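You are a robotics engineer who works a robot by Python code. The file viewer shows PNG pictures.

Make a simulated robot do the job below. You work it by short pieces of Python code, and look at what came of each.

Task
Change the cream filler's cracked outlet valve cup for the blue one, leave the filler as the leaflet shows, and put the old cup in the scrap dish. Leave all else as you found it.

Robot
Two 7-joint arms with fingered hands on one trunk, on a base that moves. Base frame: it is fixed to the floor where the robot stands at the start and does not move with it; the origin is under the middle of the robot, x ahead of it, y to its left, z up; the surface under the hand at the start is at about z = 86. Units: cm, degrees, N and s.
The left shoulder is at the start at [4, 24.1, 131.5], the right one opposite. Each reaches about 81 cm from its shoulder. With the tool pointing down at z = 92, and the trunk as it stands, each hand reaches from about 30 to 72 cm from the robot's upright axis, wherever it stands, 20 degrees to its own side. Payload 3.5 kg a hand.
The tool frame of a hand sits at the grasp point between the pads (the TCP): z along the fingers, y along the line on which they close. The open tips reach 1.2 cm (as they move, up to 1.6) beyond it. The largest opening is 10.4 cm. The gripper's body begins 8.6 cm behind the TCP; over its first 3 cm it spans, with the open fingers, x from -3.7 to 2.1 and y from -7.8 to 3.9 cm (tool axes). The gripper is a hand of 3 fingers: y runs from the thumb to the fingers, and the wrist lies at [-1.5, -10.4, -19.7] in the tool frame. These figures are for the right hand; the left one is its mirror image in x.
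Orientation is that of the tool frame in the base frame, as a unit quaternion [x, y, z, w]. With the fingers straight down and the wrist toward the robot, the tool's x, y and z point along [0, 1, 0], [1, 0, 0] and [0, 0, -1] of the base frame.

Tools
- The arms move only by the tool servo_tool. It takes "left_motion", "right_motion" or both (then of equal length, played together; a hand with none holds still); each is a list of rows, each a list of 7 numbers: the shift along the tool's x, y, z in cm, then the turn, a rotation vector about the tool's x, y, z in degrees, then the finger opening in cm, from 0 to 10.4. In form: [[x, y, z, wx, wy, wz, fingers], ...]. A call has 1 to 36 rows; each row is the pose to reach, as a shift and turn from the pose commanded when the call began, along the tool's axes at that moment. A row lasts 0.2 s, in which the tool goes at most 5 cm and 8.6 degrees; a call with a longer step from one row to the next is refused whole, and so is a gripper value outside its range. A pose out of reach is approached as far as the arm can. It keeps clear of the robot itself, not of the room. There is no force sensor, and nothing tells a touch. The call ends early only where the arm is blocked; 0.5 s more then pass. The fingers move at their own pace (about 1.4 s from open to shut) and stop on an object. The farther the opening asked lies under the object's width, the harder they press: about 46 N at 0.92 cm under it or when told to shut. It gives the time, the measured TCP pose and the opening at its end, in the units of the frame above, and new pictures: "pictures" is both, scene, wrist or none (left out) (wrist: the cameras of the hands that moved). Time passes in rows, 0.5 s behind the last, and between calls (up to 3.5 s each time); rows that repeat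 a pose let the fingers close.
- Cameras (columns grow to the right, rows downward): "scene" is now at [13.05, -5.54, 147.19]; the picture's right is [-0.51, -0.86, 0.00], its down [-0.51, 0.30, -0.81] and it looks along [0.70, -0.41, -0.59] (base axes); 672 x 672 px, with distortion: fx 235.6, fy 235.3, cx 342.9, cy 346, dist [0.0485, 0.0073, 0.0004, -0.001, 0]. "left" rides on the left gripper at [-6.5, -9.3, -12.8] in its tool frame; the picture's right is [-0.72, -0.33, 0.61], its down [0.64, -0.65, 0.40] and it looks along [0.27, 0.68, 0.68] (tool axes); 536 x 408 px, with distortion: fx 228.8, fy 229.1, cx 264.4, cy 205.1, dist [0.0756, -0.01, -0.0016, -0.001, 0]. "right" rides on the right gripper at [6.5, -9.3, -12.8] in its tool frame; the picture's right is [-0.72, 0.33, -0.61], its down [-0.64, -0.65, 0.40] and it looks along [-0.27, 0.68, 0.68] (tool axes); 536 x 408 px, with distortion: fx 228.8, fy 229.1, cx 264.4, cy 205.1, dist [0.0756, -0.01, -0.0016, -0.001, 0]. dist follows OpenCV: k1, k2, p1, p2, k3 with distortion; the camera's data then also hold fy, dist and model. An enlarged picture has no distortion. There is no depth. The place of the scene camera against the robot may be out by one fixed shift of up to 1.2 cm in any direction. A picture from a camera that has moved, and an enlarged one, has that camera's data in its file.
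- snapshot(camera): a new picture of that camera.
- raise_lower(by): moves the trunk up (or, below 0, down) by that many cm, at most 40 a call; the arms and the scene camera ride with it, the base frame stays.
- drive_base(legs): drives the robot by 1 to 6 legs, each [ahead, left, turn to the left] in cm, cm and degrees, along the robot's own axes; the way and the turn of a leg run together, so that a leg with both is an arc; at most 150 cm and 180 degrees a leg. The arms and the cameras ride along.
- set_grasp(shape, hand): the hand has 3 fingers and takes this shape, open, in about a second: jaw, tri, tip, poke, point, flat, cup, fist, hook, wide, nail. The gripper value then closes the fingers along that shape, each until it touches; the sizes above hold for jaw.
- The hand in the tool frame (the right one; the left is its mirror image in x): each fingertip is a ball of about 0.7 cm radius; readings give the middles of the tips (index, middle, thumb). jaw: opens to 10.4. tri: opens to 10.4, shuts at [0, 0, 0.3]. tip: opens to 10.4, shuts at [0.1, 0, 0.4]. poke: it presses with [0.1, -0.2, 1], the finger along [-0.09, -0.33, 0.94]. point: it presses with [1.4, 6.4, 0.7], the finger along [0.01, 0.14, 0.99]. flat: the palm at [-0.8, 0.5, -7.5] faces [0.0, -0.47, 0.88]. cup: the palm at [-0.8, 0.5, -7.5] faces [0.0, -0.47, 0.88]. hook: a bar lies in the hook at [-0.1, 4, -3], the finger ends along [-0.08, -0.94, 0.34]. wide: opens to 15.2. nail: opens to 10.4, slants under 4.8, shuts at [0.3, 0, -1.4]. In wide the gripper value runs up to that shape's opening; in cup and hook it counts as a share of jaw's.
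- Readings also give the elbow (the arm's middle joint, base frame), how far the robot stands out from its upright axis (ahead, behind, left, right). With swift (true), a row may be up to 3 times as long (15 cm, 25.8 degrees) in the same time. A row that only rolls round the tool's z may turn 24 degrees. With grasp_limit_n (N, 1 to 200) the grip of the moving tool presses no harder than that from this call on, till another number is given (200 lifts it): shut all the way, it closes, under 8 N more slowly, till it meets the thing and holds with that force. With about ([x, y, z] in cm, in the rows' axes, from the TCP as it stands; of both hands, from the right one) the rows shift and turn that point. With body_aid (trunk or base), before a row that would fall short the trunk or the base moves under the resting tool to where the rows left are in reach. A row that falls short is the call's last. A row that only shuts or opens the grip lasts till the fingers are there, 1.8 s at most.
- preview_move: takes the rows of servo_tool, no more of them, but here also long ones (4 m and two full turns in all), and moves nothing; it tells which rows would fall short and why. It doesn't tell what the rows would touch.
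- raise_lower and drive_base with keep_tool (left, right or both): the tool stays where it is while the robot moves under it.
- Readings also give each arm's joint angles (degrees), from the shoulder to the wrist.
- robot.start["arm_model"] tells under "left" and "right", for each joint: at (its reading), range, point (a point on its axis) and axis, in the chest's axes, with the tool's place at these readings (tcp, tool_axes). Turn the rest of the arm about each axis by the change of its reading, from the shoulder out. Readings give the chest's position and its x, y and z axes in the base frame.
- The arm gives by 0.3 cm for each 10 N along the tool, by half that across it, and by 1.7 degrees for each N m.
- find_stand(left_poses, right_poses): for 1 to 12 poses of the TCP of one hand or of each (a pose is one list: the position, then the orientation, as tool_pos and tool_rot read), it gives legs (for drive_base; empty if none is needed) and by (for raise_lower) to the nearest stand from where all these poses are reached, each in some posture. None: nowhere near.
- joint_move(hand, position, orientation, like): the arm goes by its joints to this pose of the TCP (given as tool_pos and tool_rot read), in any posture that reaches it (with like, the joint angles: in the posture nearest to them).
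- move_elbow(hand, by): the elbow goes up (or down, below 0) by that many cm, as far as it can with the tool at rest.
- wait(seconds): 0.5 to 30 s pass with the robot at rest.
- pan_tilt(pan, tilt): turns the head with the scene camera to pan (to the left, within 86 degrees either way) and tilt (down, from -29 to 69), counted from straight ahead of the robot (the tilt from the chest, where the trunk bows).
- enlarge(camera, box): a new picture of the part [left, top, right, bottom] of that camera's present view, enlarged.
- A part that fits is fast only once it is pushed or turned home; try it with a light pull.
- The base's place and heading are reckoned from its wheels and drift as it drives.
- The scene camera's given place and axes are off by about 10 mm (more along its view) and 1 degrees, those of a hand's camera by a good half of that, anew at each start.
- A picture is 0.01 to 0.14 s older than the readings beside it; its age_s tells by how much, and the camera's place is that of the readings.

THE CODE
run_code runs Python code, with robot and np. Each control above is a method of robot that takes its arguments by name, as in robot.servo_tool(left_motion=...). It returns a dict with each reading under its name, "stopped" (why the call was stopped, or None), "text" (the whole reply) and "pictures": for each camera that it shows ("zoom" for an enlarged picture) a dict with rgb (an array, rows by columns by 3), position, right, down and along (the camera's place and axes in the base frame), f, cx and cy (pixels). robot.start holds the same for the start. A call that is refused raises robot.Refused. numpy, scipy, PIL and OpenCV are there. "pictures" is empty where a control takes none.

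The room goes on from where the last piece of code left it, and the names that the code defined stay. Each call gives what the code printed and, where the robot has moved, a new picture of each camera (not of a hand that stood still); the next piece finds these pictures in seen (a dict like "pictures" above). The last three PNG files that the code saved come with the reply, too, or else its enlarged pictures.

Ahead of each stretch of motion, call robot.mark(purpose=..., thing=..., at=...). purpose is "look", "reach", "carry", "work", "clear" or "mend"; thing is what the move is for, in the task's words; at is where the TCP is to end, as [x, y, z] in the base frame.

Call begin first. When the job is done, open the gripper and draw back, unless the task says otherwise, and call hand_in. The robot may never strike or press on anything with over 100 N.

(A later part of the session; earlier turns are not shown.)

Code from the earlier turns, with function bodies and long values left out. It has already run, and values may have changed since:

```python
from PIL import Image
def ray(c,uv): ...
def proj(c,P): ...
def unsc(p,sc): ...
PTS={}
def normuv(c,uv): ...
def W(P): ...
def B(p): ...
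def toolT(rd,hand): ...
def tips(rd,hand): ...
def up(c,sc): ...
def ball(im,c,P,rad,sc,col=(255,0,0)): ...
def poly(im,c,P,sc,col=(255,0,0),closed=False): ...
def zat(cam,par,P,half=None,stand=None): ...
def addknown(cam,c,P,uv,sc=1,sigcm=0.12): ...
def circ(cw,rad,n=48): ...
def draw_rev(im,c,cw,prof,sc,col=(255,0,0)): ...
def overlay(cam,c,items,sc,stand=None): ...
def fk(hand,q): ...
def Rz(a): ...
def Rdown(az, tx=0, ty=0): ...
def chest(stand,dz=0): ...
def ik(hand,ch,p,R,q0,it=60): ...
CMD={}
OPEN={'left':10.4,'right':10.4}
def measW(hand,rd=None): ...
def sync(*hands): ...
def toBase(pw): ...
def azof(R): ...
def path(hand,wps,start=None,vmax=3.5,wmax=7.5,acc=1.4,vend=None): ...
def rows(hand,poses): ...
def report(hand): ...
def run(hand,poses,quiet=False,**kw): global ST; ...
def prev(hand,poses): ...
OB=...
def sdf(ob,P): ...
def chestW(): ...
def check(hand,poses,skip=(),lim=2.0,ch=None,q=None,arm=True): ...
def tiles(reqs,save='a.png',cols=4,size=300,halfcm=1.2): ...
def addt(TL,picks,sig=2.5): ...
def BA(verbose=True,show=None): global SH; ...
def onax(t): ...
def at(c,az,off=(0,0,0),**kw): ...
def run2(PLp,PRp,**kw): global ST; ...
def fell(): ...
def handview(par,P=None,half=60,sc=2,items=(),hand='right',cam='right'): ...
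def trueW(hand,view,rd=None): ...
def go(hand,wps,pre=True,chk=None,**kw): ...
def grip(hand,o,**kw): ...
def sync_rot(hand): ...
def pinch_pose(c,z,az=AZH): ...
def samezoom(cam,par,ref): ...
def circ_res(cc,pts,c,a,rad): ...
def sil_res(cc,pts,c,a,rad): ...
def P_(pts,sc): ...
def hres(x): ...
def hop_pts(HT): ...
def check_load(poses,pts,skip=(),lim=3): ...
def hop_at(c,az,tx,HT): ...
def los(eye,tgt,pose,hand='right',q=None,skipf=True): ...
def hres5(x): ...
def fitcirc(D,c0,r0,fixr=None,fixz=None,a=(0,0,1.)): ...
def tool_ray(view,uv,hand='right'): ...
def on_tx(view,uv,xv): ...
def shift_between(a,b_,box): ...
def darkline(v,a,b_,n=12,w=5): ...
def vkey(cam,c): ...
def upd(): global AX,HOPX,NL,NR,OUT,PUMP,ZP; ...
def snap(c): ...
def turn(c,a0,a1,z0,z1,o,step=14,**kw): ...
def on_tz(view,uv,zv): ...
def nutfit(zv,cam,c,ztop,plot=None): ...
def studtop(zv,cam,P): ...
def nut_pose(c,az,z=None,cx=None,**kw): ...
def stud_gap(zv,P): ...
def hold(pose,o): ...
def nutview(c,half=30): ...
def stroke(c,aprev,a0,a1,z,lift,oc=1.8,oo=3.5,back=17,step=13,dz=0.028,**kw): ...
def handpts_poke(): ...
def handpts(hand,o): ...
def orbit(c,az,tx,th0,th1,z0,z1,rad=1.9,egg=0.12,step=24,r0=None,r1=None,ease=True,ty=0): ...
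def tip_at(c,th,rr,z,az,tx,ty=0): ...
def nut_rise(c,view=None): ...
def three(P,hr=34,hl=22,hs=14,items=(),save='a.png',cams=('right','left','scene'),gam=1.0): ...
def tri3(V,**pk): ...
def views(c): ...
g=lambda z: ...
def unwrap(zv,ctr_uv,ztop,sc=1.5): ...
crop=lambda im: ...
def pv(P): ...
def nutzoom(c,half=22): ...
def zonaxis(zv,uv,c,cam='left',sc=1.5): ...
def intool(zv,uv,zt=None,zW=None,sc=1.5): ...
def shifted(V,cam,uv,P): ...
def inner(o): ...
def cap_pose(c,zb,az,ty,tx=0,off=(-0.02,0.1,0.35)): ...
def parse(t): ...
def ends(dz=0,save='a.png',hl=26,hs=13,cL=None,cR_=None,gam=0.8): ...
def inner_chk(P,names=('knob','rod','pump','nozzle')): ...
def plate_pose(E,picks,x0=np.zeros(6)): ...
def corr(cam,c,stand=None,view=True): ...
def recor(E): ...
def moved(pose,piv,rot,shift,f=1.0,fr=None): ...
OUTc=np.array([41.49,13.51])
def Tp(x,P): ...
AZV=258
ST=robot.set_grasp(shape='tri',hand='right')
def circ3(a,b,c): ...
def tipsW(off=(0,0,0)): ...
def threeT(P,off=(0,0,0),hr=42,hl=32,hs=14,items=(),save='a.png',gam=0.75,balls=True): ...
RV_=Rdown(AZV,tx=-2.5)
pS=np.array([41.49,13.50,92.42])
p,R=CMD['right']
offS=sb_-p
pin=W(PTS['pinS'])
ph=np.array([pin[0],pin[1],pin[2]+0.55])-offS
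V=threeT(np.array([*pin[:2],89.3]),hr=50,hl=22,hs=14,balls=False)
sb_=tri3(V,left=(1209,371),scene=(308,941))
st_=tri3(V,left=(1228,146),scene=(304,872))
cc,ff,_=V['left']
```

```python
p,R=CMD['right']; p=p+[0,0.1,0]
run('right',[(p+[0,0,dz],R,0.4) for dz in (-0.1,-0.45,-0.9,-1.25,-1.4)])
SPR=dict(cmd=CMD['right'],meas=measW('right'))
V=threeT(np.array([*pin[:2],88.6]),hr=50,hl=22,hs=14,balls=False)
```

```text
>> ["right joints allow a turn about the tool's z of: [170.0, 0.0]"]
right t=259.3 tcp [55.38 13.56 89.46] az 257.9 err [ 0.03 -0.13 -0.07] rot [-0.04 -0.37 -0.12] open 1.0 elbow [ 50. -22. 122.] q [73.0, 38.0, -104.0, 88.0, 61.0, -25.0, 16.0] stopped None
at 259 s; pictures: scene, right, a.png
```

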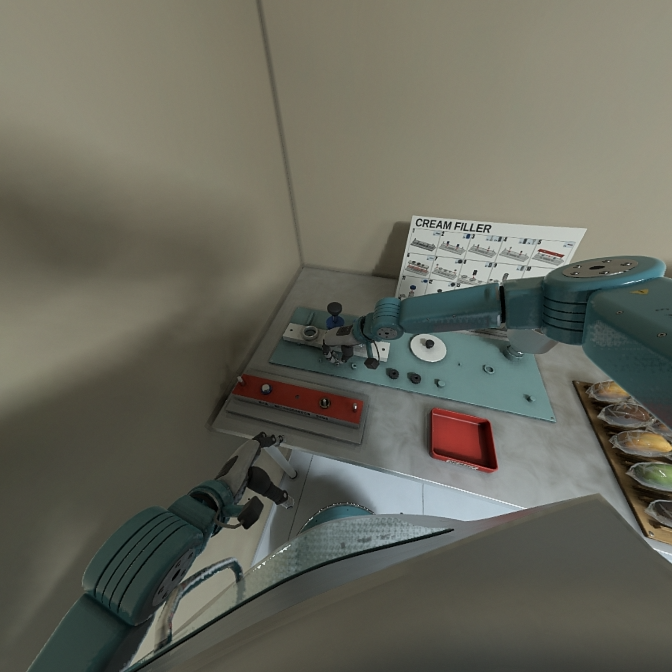

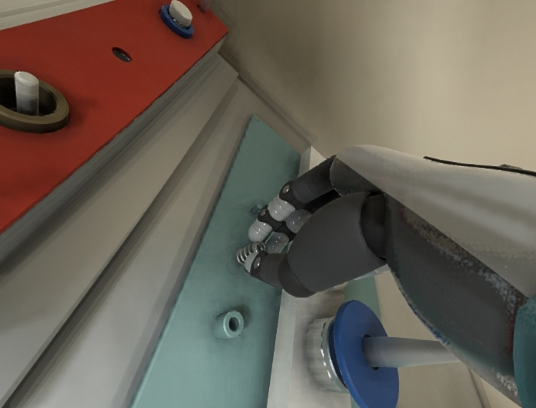

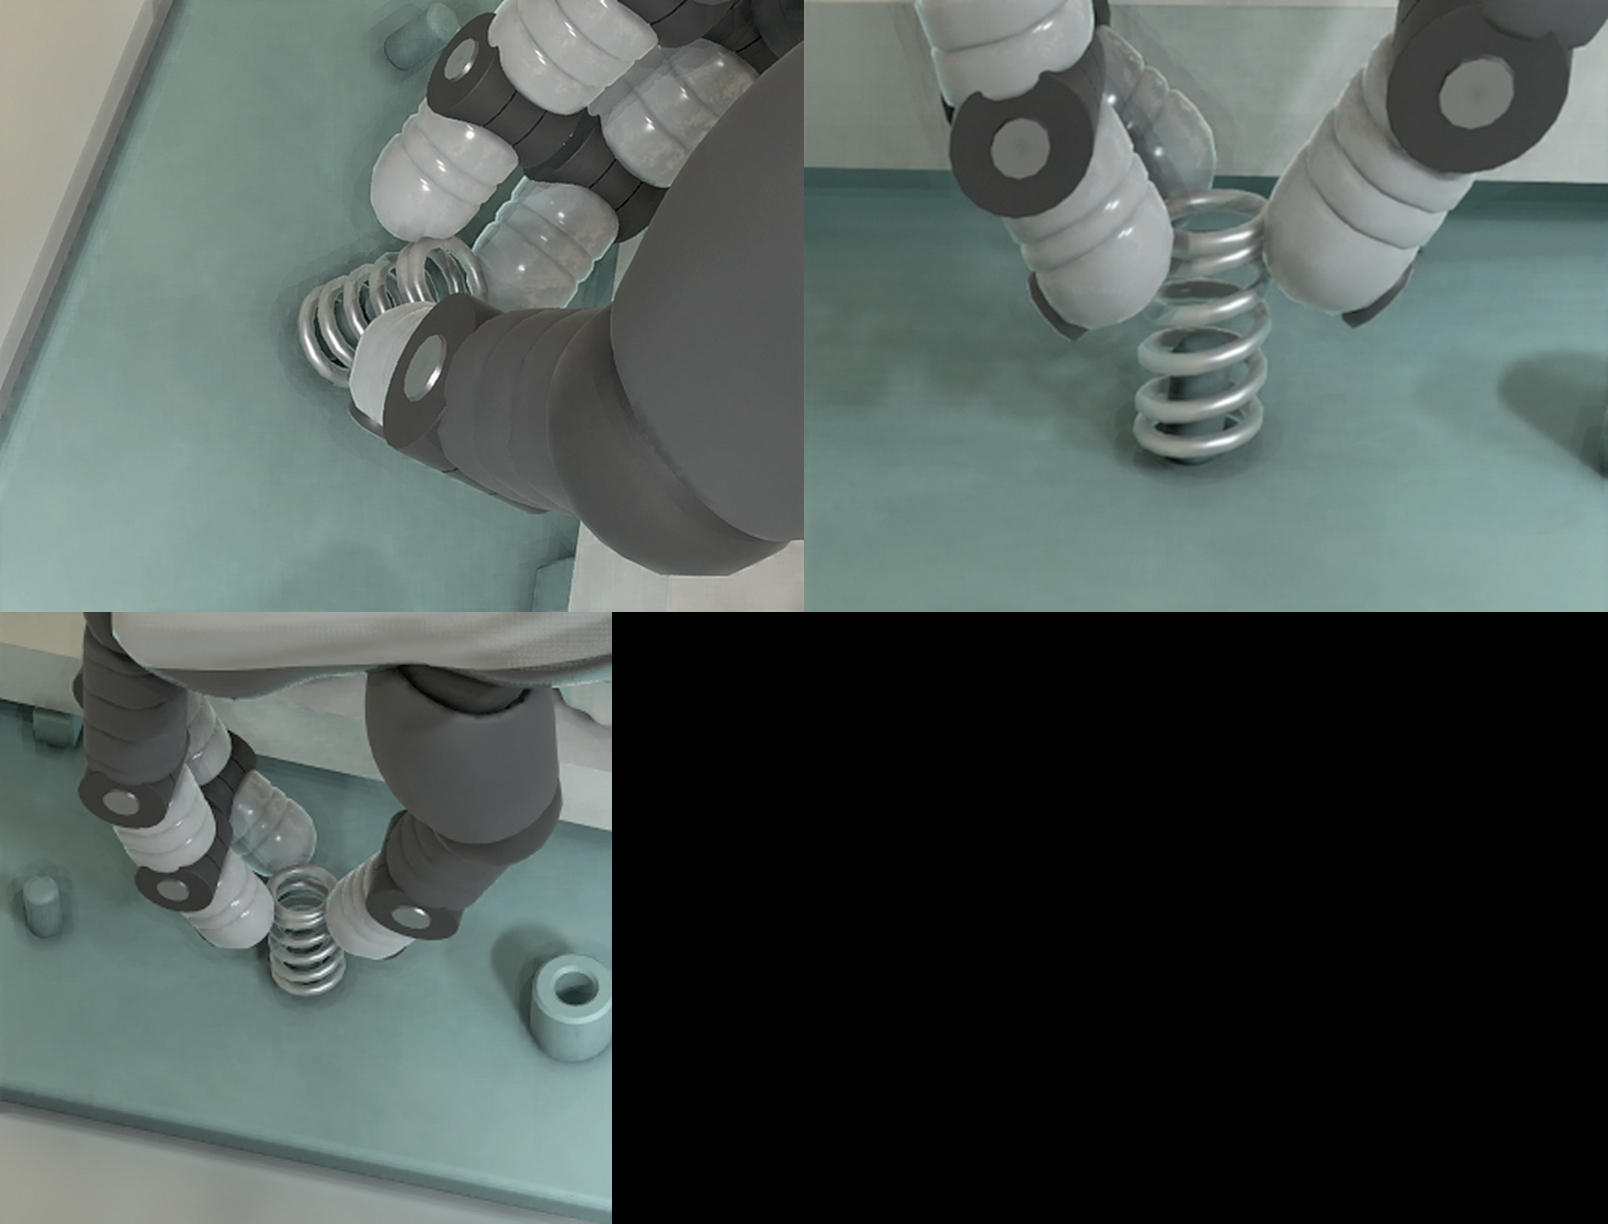

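```python
p,R=CMD['right']
robot.mark(purpose='clear',thing='outlet valve spring',at=toBase(p+[0,0,2]))
run('right',[(p+[0,0,-0.05],R,2.0)],quiet=True)
OB['spring']=('c',55.32,13.8,0.7,87,89.4)
pP=np.array([41.43,13.31,92.48])
robot.mark(purpose='reach',thing='outlet poppet',at=toBase(pP))
go('right',[dict(p=p+[0,0,2.2],b=1.2,v=1.5),dict(p=(49,13.5,96),b=4),dict(p=pP+[0,0,2.6],b=1.6,o=1.6),dict(p=pP,v=0.9,o=1.6)],chk=('outcup','spring'),vmax=3)
V=threeT(np.array([*OUTc,92.2]))
print(ST['right_fingertips'])
```

```text
>> ["right joints allow a turn about the tool's z of: [170.0, 0.0]"]
11 rows; clearances {'knob': (1.74, 'palm', 0), 'pump': (1.51, 'fing', 0), 'plate': (1.54, 'fing', 0), 'body': (0.45, 'thumb', 10)} ik err 0.02 end q [64.0, 40.0, -98.0, 118.0, 28.0, -47.0, 47.0]
>> ["right joints allow a turn about the tool's z of: [80.0, -30.0]"]
right t=263.4 tcp [41.46 13.31 92.3 ] az 257.9 err [ 0.03  0.   -0.18] rot [-0.04 -0.37 -0.12] open 1.61 elbow [ 48. -24. 119.] q [63.0, 40.0, -97.0, 118.0, 28.0, -48.0, 47.0] stopped None
[[0.85, 1.52, 0.42], [-0.84, 1.53, 0.39], [-0.03, -1.71, 0.34]]
at 263 s; pictures: scene, right, a.png
```

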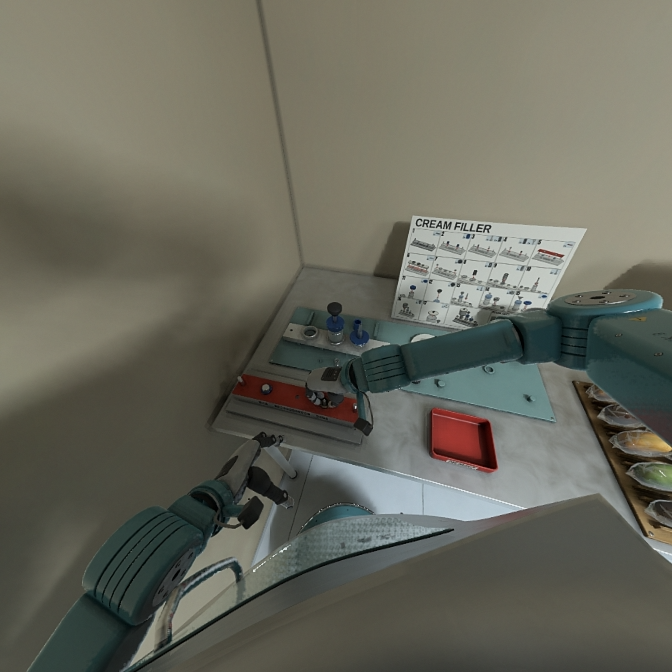

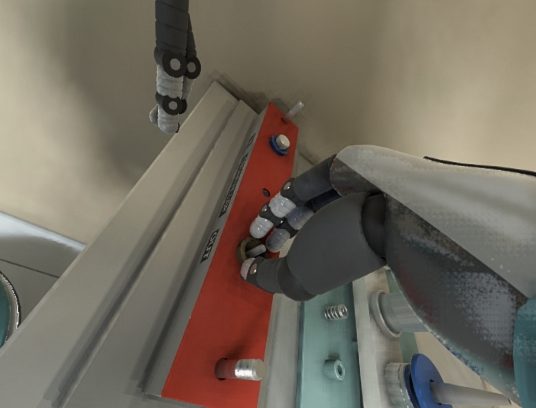

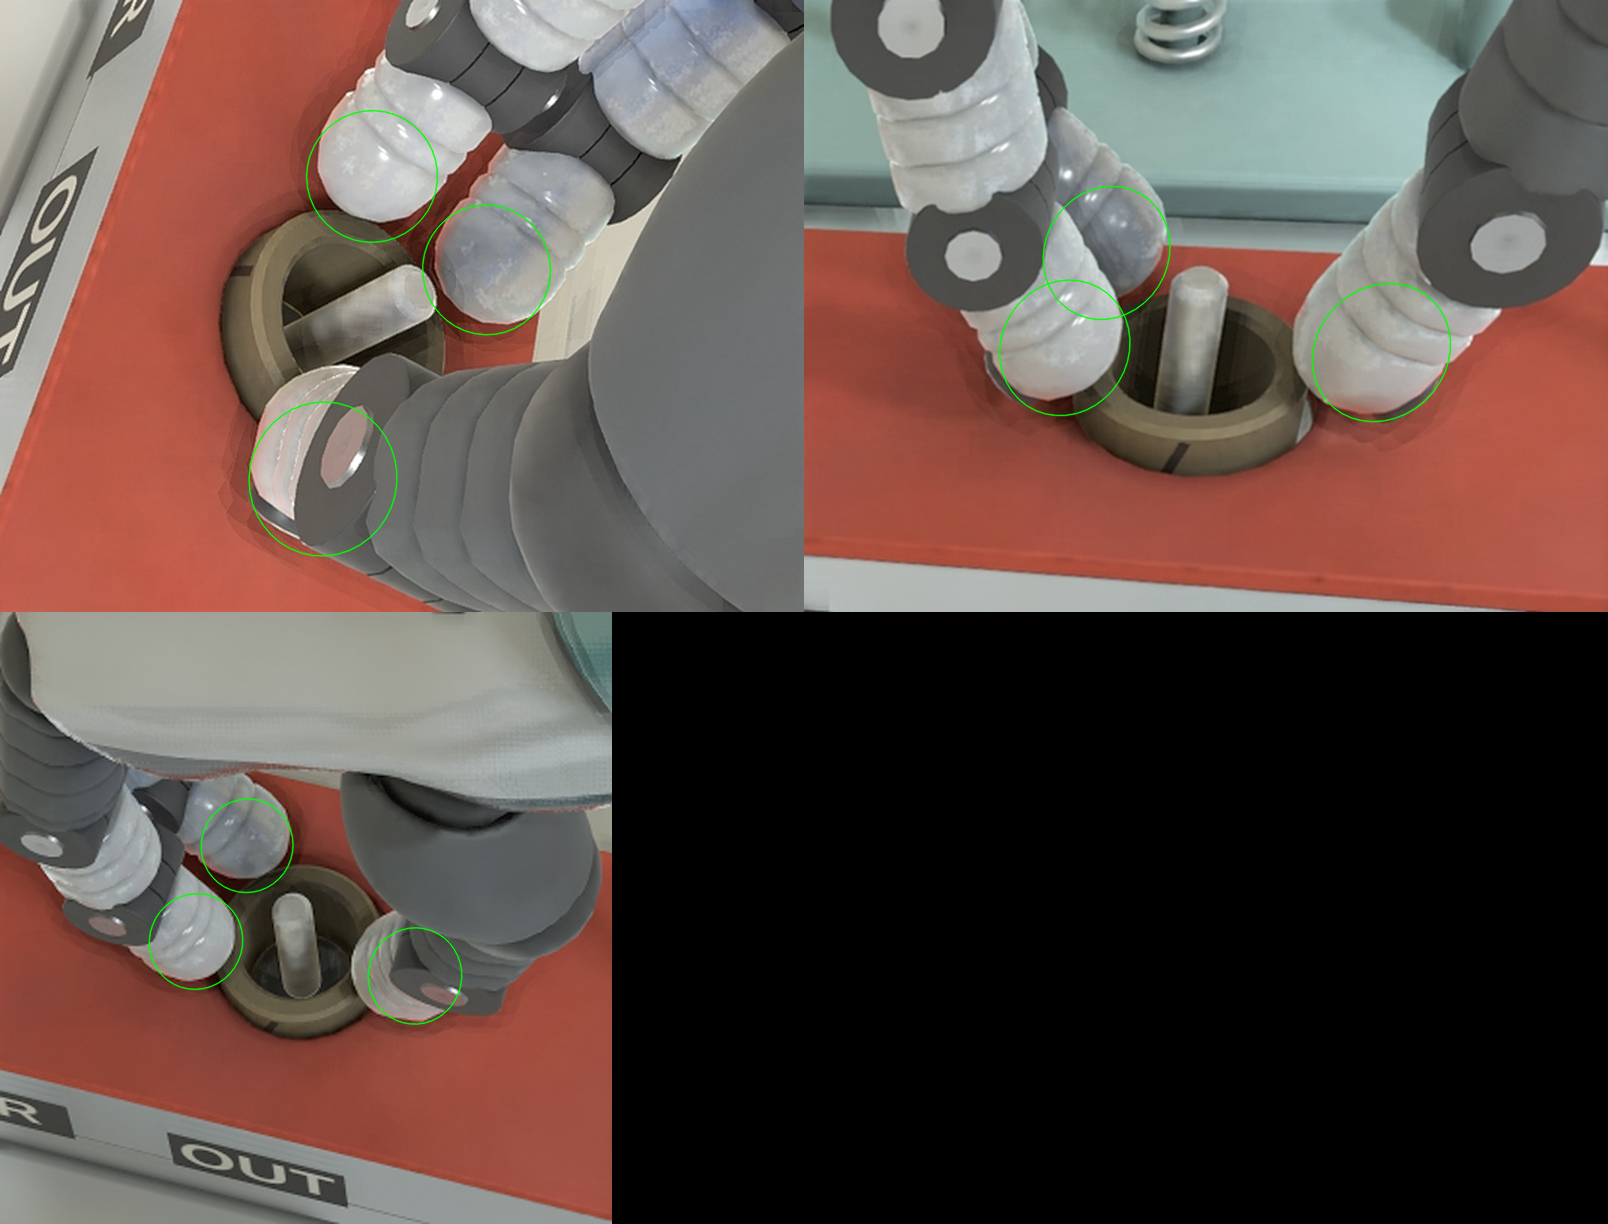

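```python
pP=np.array([41.43,13.34,92.56])
run('right',[(pP+[0,0,0.04],RV_,1.6),(pP,RV_,0.0)],grasp_limit_n=7)
print(ST['right_fingertips'],tipsW())
V=threeT(np.array([*OUTc,92.2]))
```

```text
>> ["right joints allow a turn about the tool's z of: [80.0, -30.0]"]
right t=264.7 tcp [41.39 13.14 92.65] az 257.9 err [-0.04 -0.2   0.09] rot [-0.04 -0.37 -0.12] open 0.01 elbow [ 48. -24. 119.] q [63.0, 40.0, -97.0, 119.0, 28.0, -48.0, 47.0] stopped None
[[0.84, 0.59, 0.41], [-0.85, 0.36, 0.31], [-0.04, -0.64, 0.31]] [[40.7  13.91 92.26]
 [42.3  13.32 92.36]
 [41.3  12.52 92.31]]
at 265 s; pictures: scene, right, a.png
```

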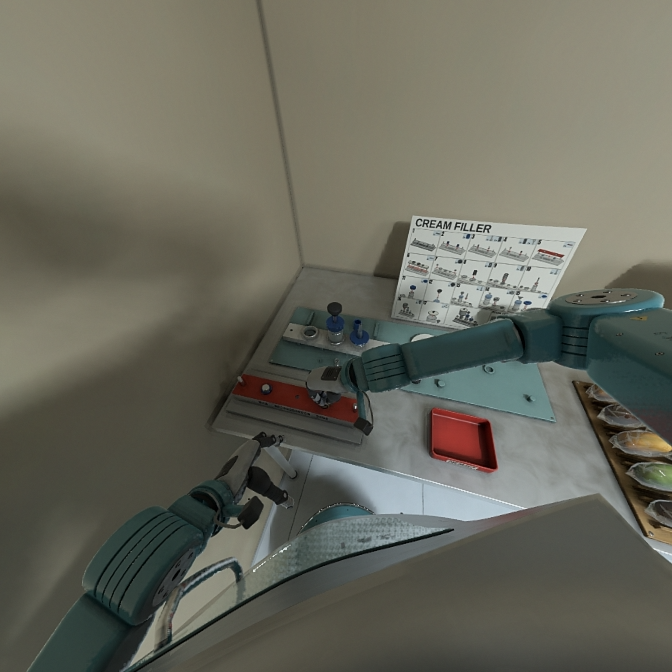

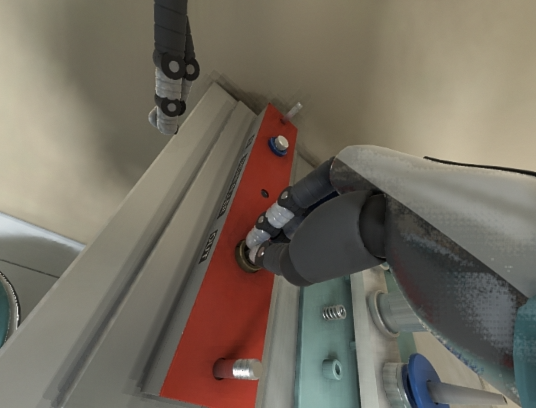

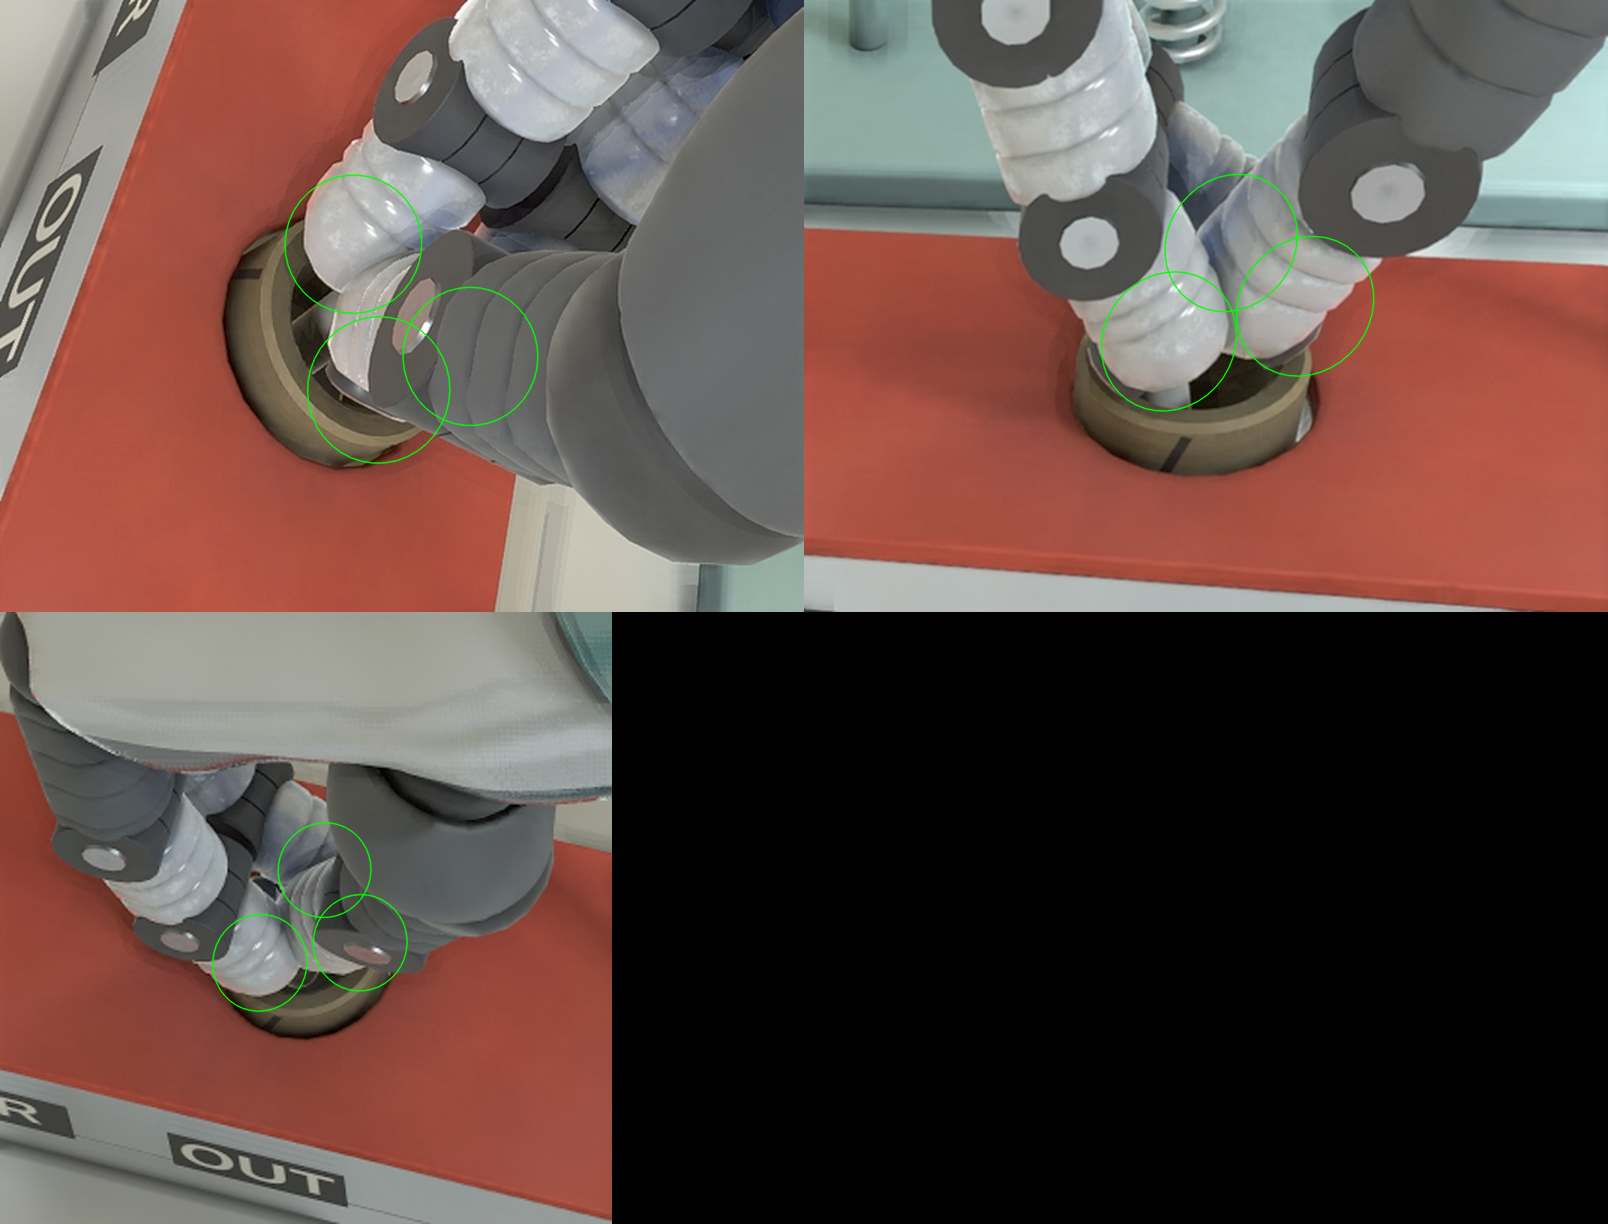

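```python
S_=snap('scene'); zz=zat('scene',S_,B((*OUTc,92.2)),half=14); R_=snap('right'); zr=zat('right',R_,B((*OUTc,92.0)),half=26); L_=snap('left'); zl=zat('left',L_,B((*OUTc,92.0)),half=17)
gm=lambda a,g_=0.6:np.clip((a/255.)**g_*255,0,255).astype(np.uint8)
a=np.array(Image.fromarray(zz['rgb'][200:480,200:480]).resize((816,816),Image.BICUBIC))
Image.fromarray(np.hstack([gm(a),gm(up(zr,2))[:, 150:950]])).save('a.png'); Image.fromarray(gm(up(zl,2))).save('b.png')
```

```text
at 265 s; pictures: a.png, b.png
```

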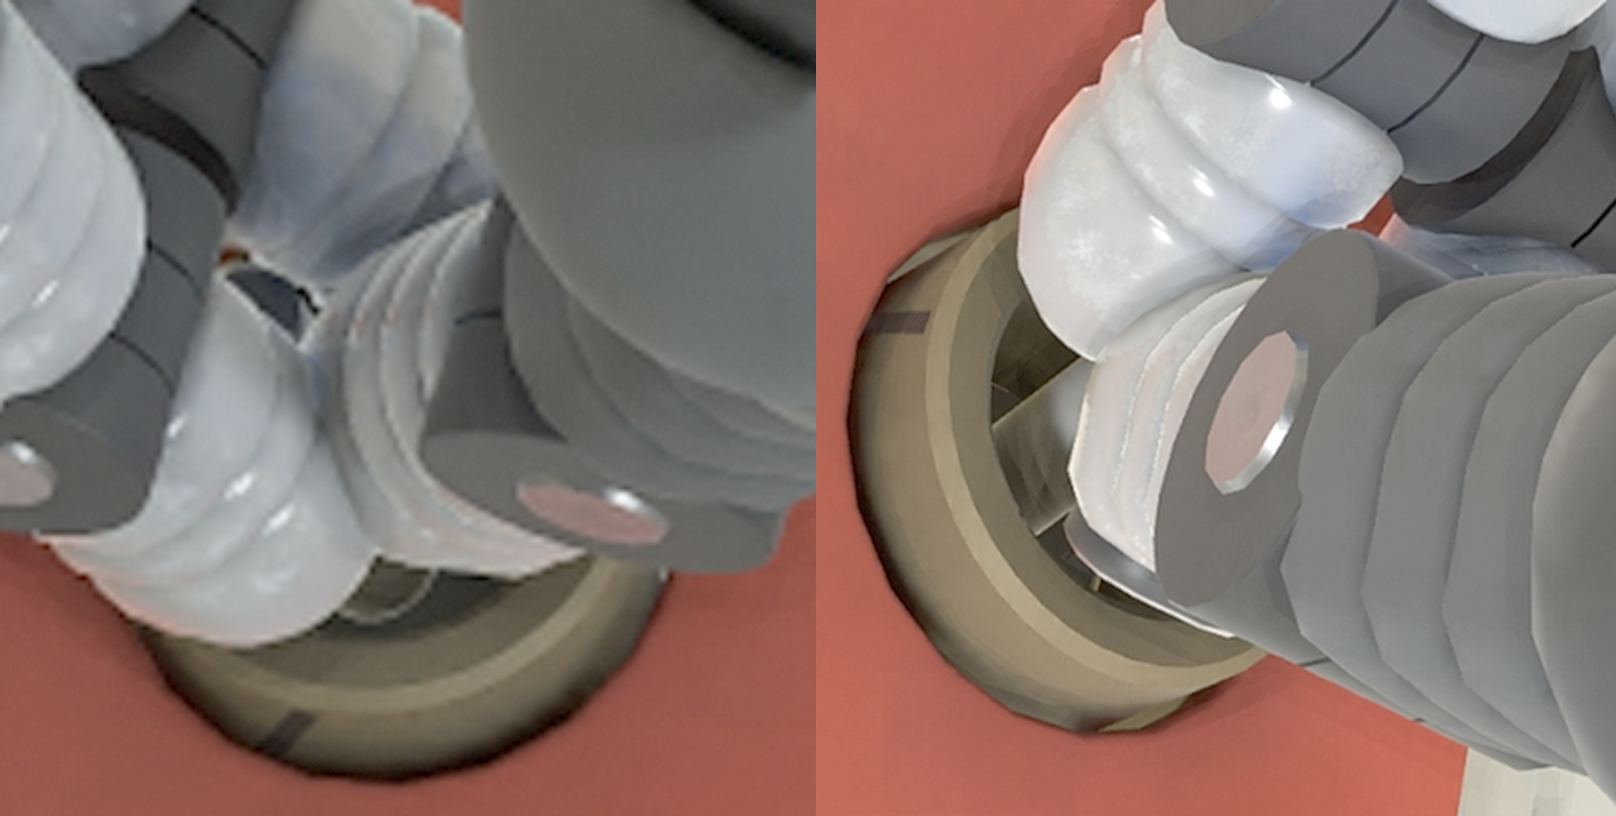

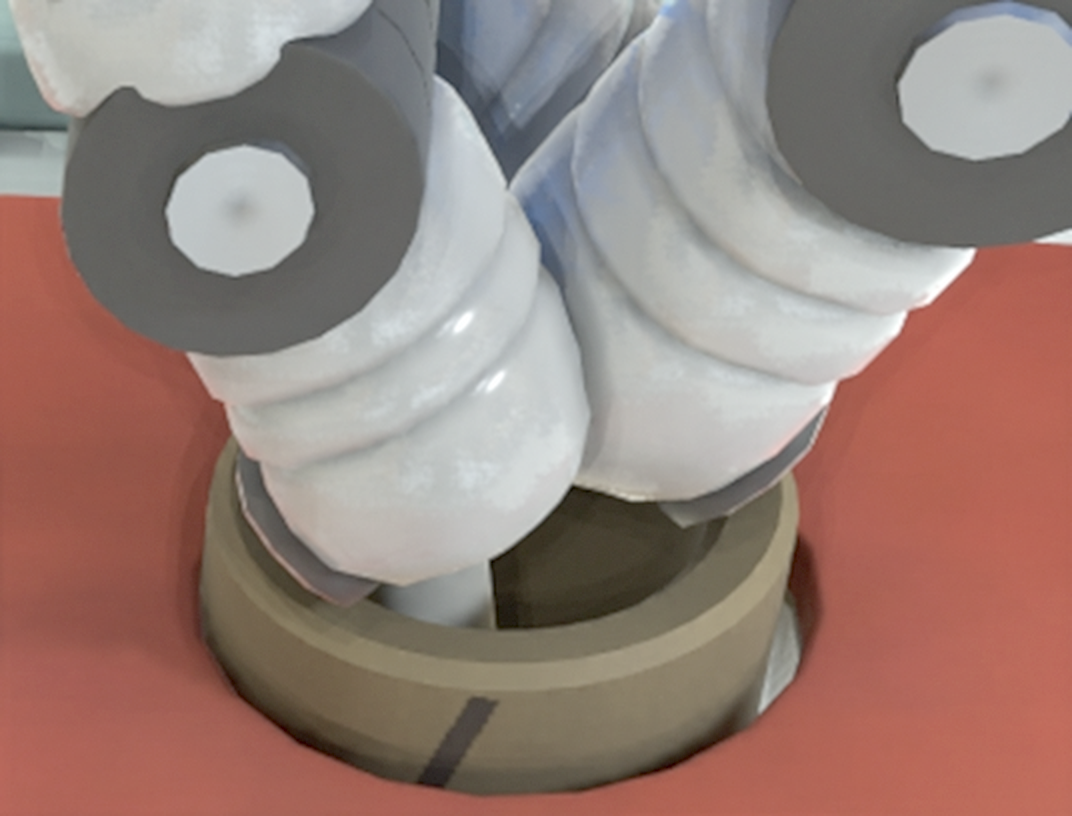

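```python
run('right',[(pP+[0,-0.2,dz],RV_,0.0) for dz in (0.15,0.5,0.9,1.2)])
print(ST['right_fingertips'])
V=threeT(np.array([*OUTc,92.4]),balls=False)
```

```text
>> ["right joints allow a turn about the tool's z of: [80.0, -30.0]"]
right t=266.0 tcp [41.34 13.02 93.73] az 257.9 err [-0.09 -0.12 -0.03] rot [-0.04 -0.37 -0.12] open 0.01 elbow [ 48. -24. 120.] q [65.0, 41.0, -98.0, 120.0, 29.0, -49.0, 48.0] stopped None
[[0.77, 0.41, 0.31], [-0.88, 0.18, 0.18], [0.07, -0.28, 0.09]]
at 266 s; pictures: scene, right, a.png
```

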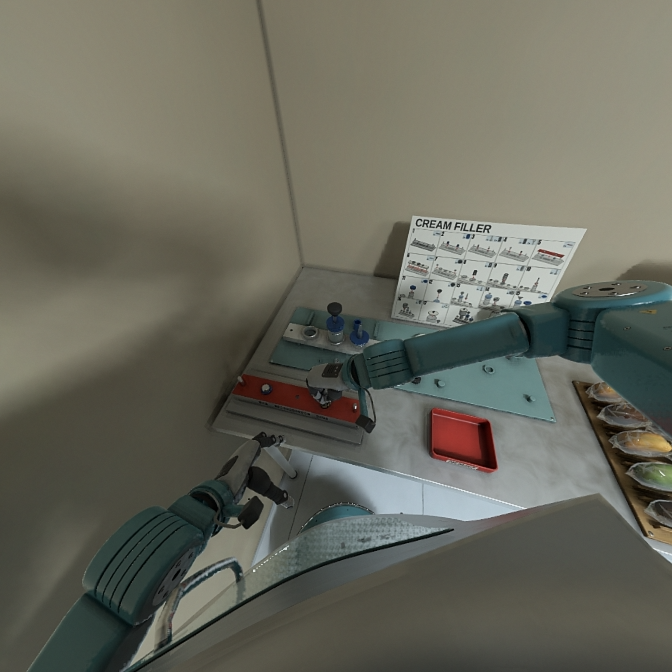

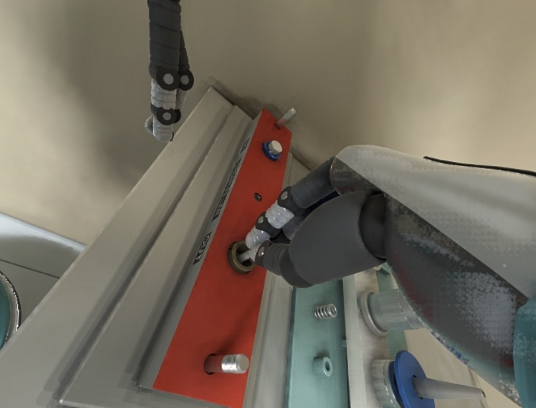

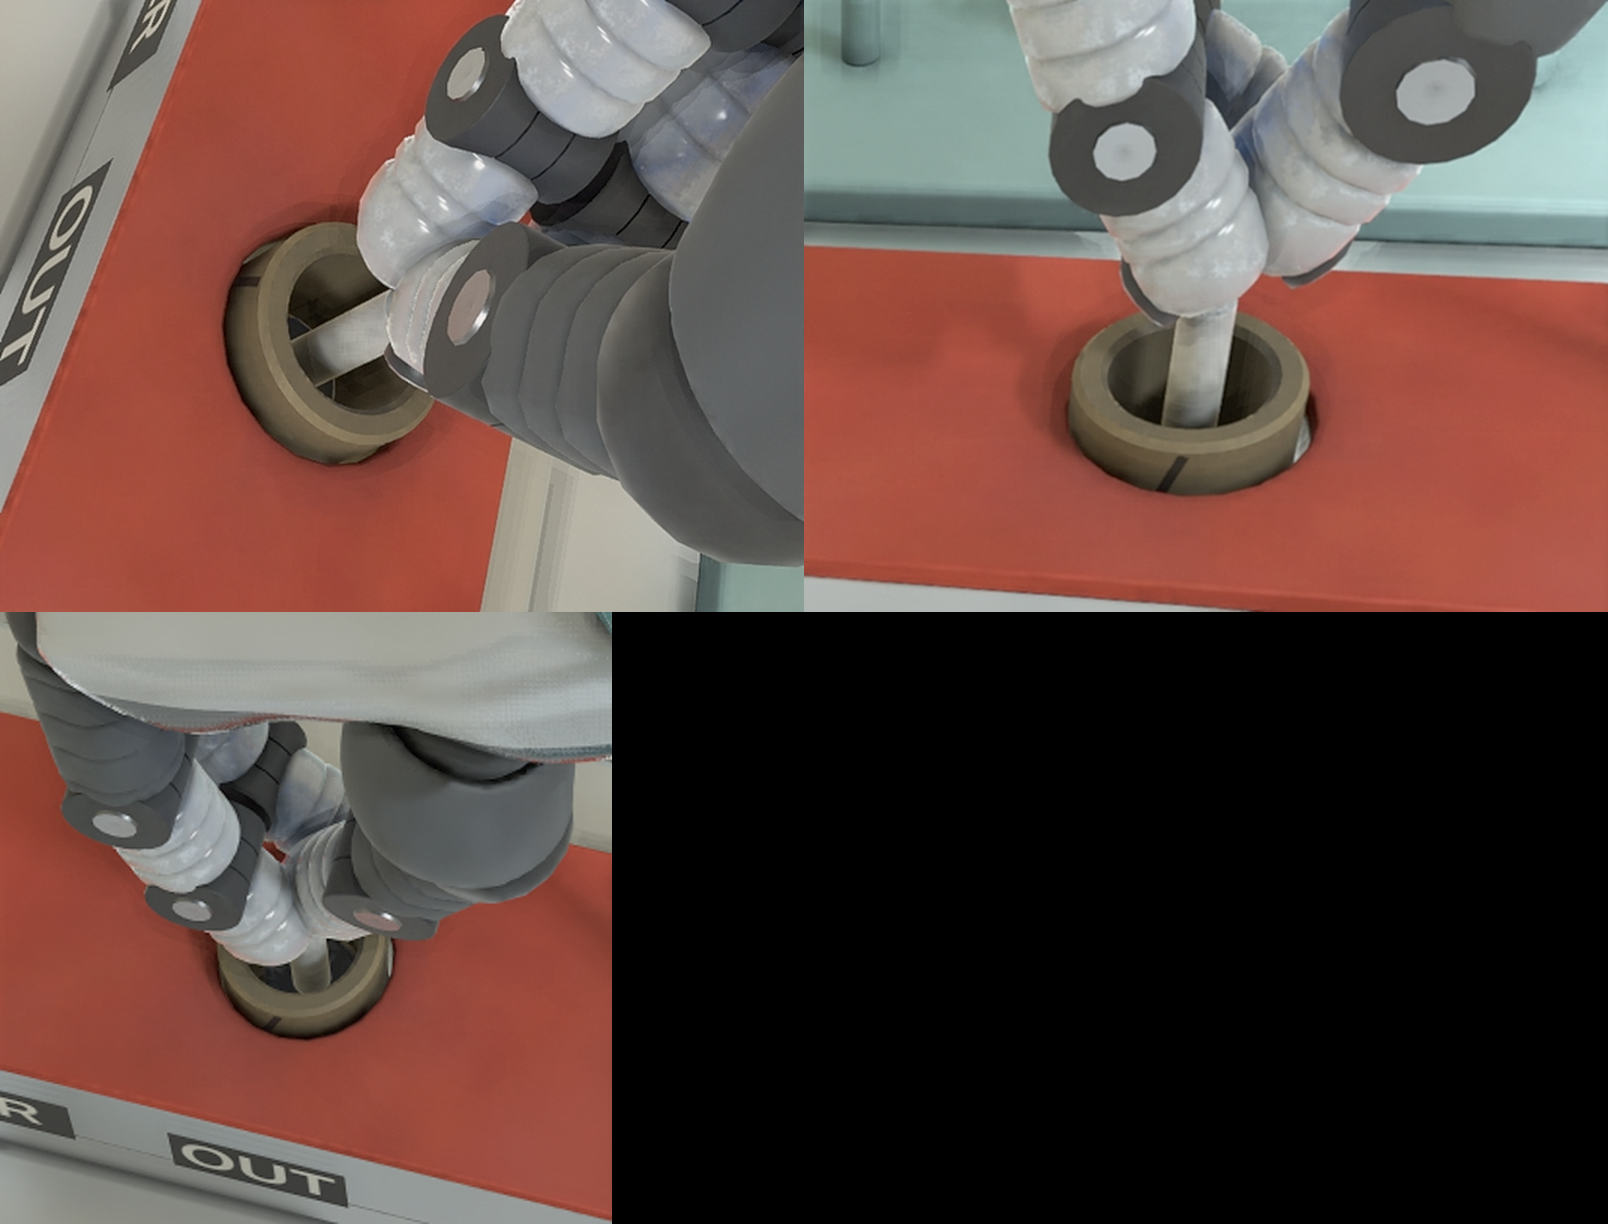

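```python
robot.mark(purpose='mend',thing='outlet poppet',at=toBase((*OUTc,91.5)))
R0=Rdown(AZV); w=at((*OUTc,96.0),AZV,(0.3,0,0))
go('right',[w],vmax=1.5)
ST=robot.set_grasp(shape='nail',hand='right'); OPEN['right']=10.4; print(ST['right_fingertips'])
p,R=CMD['right']
P=[(p+[0,0,dz],R,o) for dz,o in ((0,8.8),(-0.1,7.2),(-0.3,5.6),(-0.7,4.2),(-1.4,2.9),(-2.3,1.9),(-3.0,1.7),(-3.3,1.7))]
run('right',P); print(ST['right_fingertips'])
V=threeT(np.array([*OUTc,93.0]),hr=46,hl=36,hs=15)
```

```text
>> ["right joints allow a turn about the tool's z of: [130.0, -30.0]"]
right t=267.0 tcp [41.69 13.3  95.94] az 257.9 err [-0.09 -0.15 -0.06] rot [ 0.01 -0.11 -0.12] open 0.01 elbow [ 49. -23. 121.] q [70.0, 40.0, -97.0, 121.0, 37.0, -52.0, 46.0] stopped None
[[0.22, 5.53, 0.28], [-0.86, -0.46, -4.5], [-0.01, -5.57, 0.36]]
>> ["right joints allow a turn about the tool's z of: [80.0, -30.0]"]
right t=270.4 tcp [41.69 13.46 92.68] az 257.9 err [-0.09  0.01 -0.02] rot [ 0.01 -0.11 -0.12] open 1.81 elbow [ 48. -23. 119.] q [66.0, 39.0, -98.0, 117.0, 33.0, -49.0, 46.0] stopped None
[[0.31, 1.4, -1.36], [-0.88, -0.37, -4.74], [0.18, -1.84, -1.66]]
at 270 s; pictures: scene, right, a.png
```

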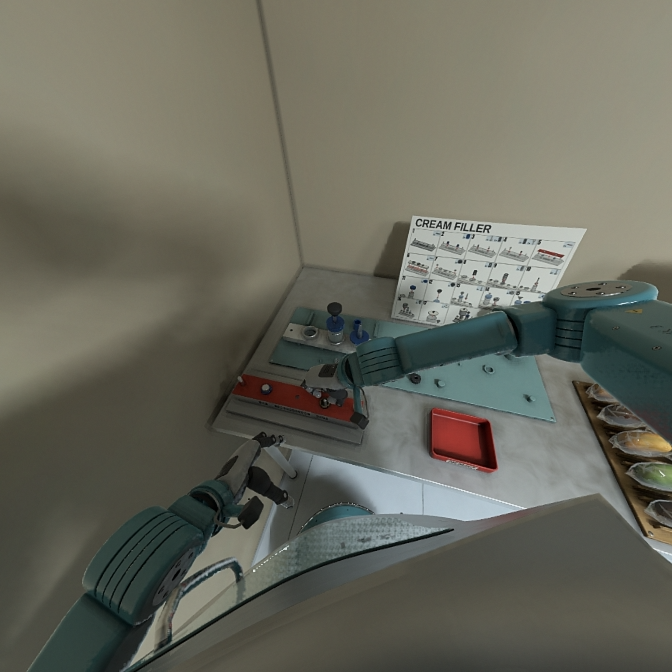

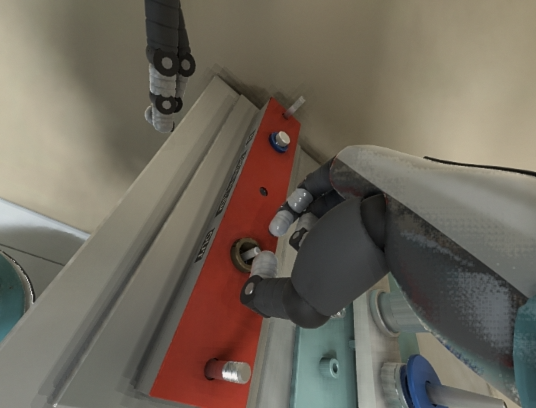

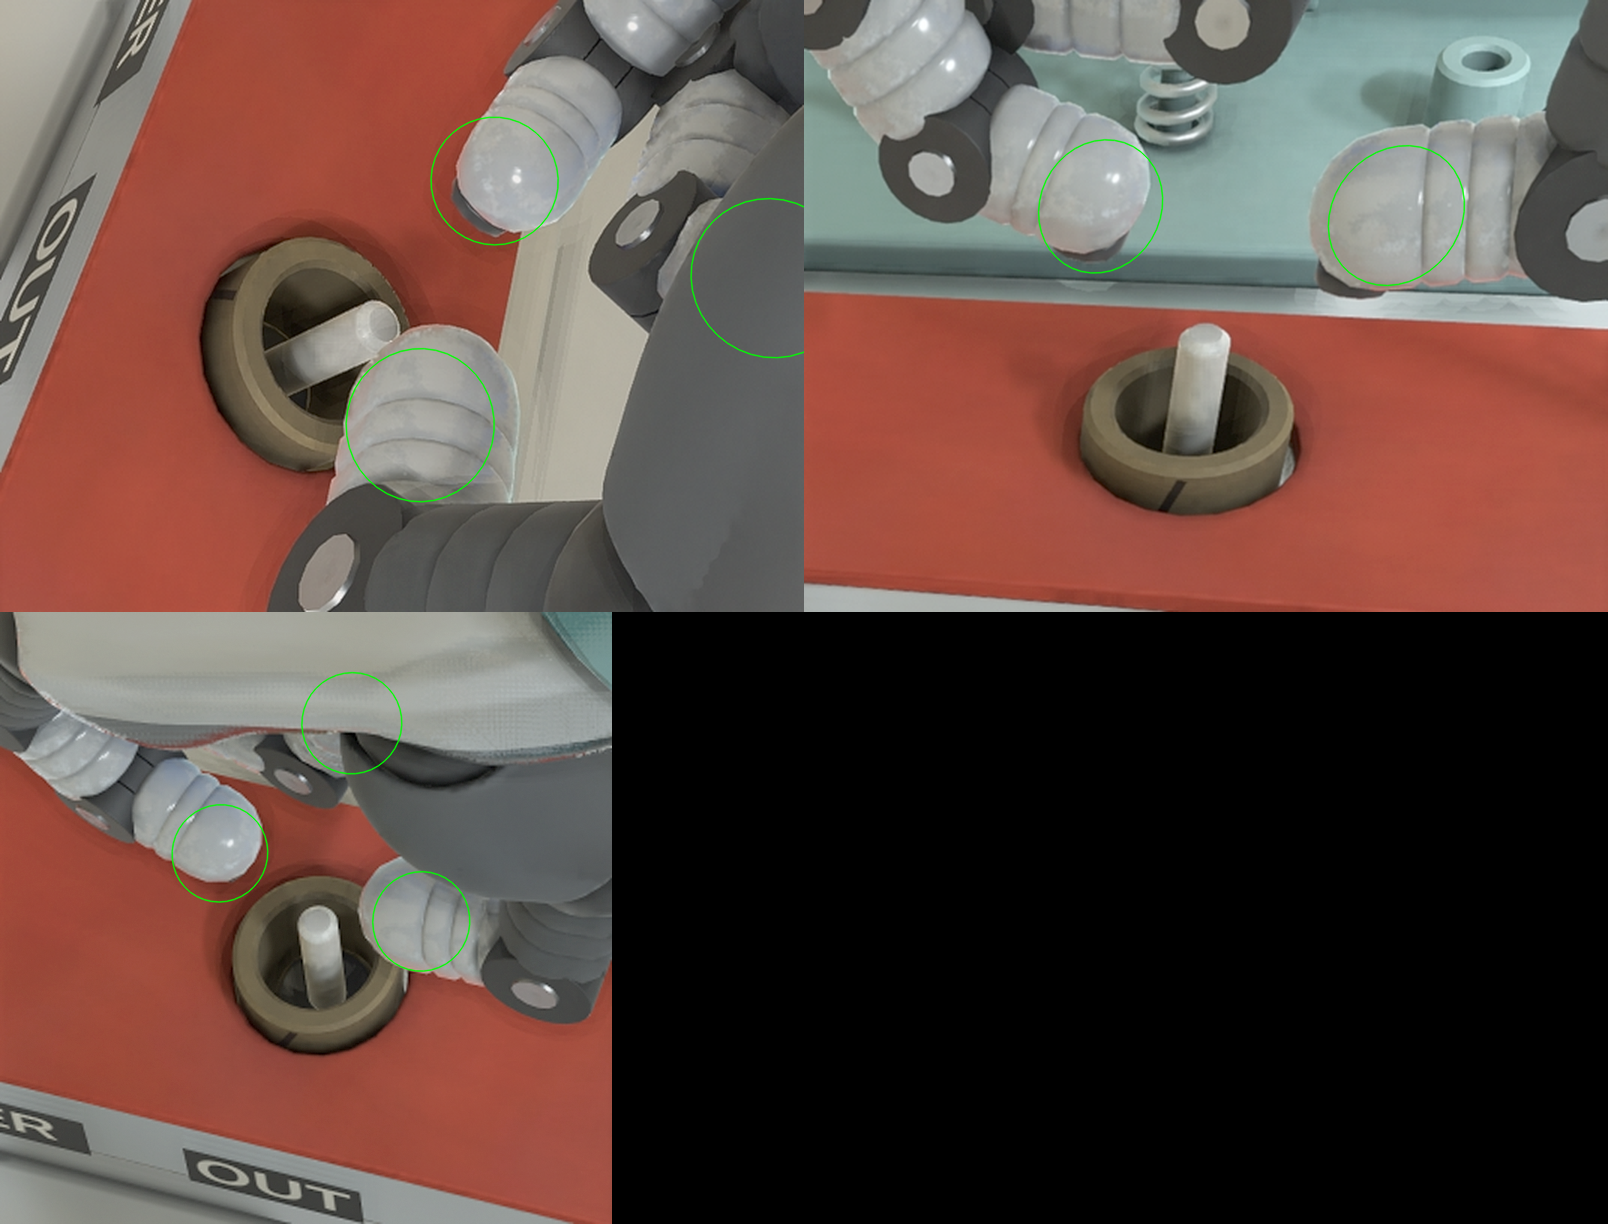

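```python
stem=tri3(V,left=(1204,334),scene=(318,924),right=(383,321))
ni=tri3(V,left=(1113,255),right=(492,234))
pi_=tri3(V,left=(1148,182),scene=(258,852)); pt=tri3(V,left=(1312,222),scene=(361,905))
cc,ff,_=V['left']
def onx(uv,x):
    o,d=ray(cc,ff(uv)); o=W(o); d=W(B(o)+d)-o; return o+d*(x-o[0])/d[0]
print('thumb nail tip',onx((1320,283),pt[0]),'bottom',onx((1350,297),pt[0]-0.3),'index bottom',onx((1095,262),pi_[0]-0.25))
print(tipsW(),CMD['right'][0])
Ls=snap('left'); zl=zat('left',Ls,B((41.5,13.3,93.6)),half=24); Image.fromarray(gm(up(zl,3),0.7)).save('b.png')
```

```text
tri [41.54 13.5  92.54] [0.03, 0.05, 0.05]
tri [42.26 14.75 93.18] [0.13, 0.13]
tri [41.7  14.34 94.32] [0.05, 0.05]
tri [41.23 12.59 94.2 ] [0.04, 0.04]
thumb nail tip [41.23 12.33 93.43] bottom [40.93 12.01 93.47] index bottom [41.45 14.88 93.49]
[[41.68 14.89 94.04]
 [42.46 12.91 97.42]
 [41.13 11.7  94.34]] [41.78 13.45 92.7 ]
at 270 s; pictures: b.png
```

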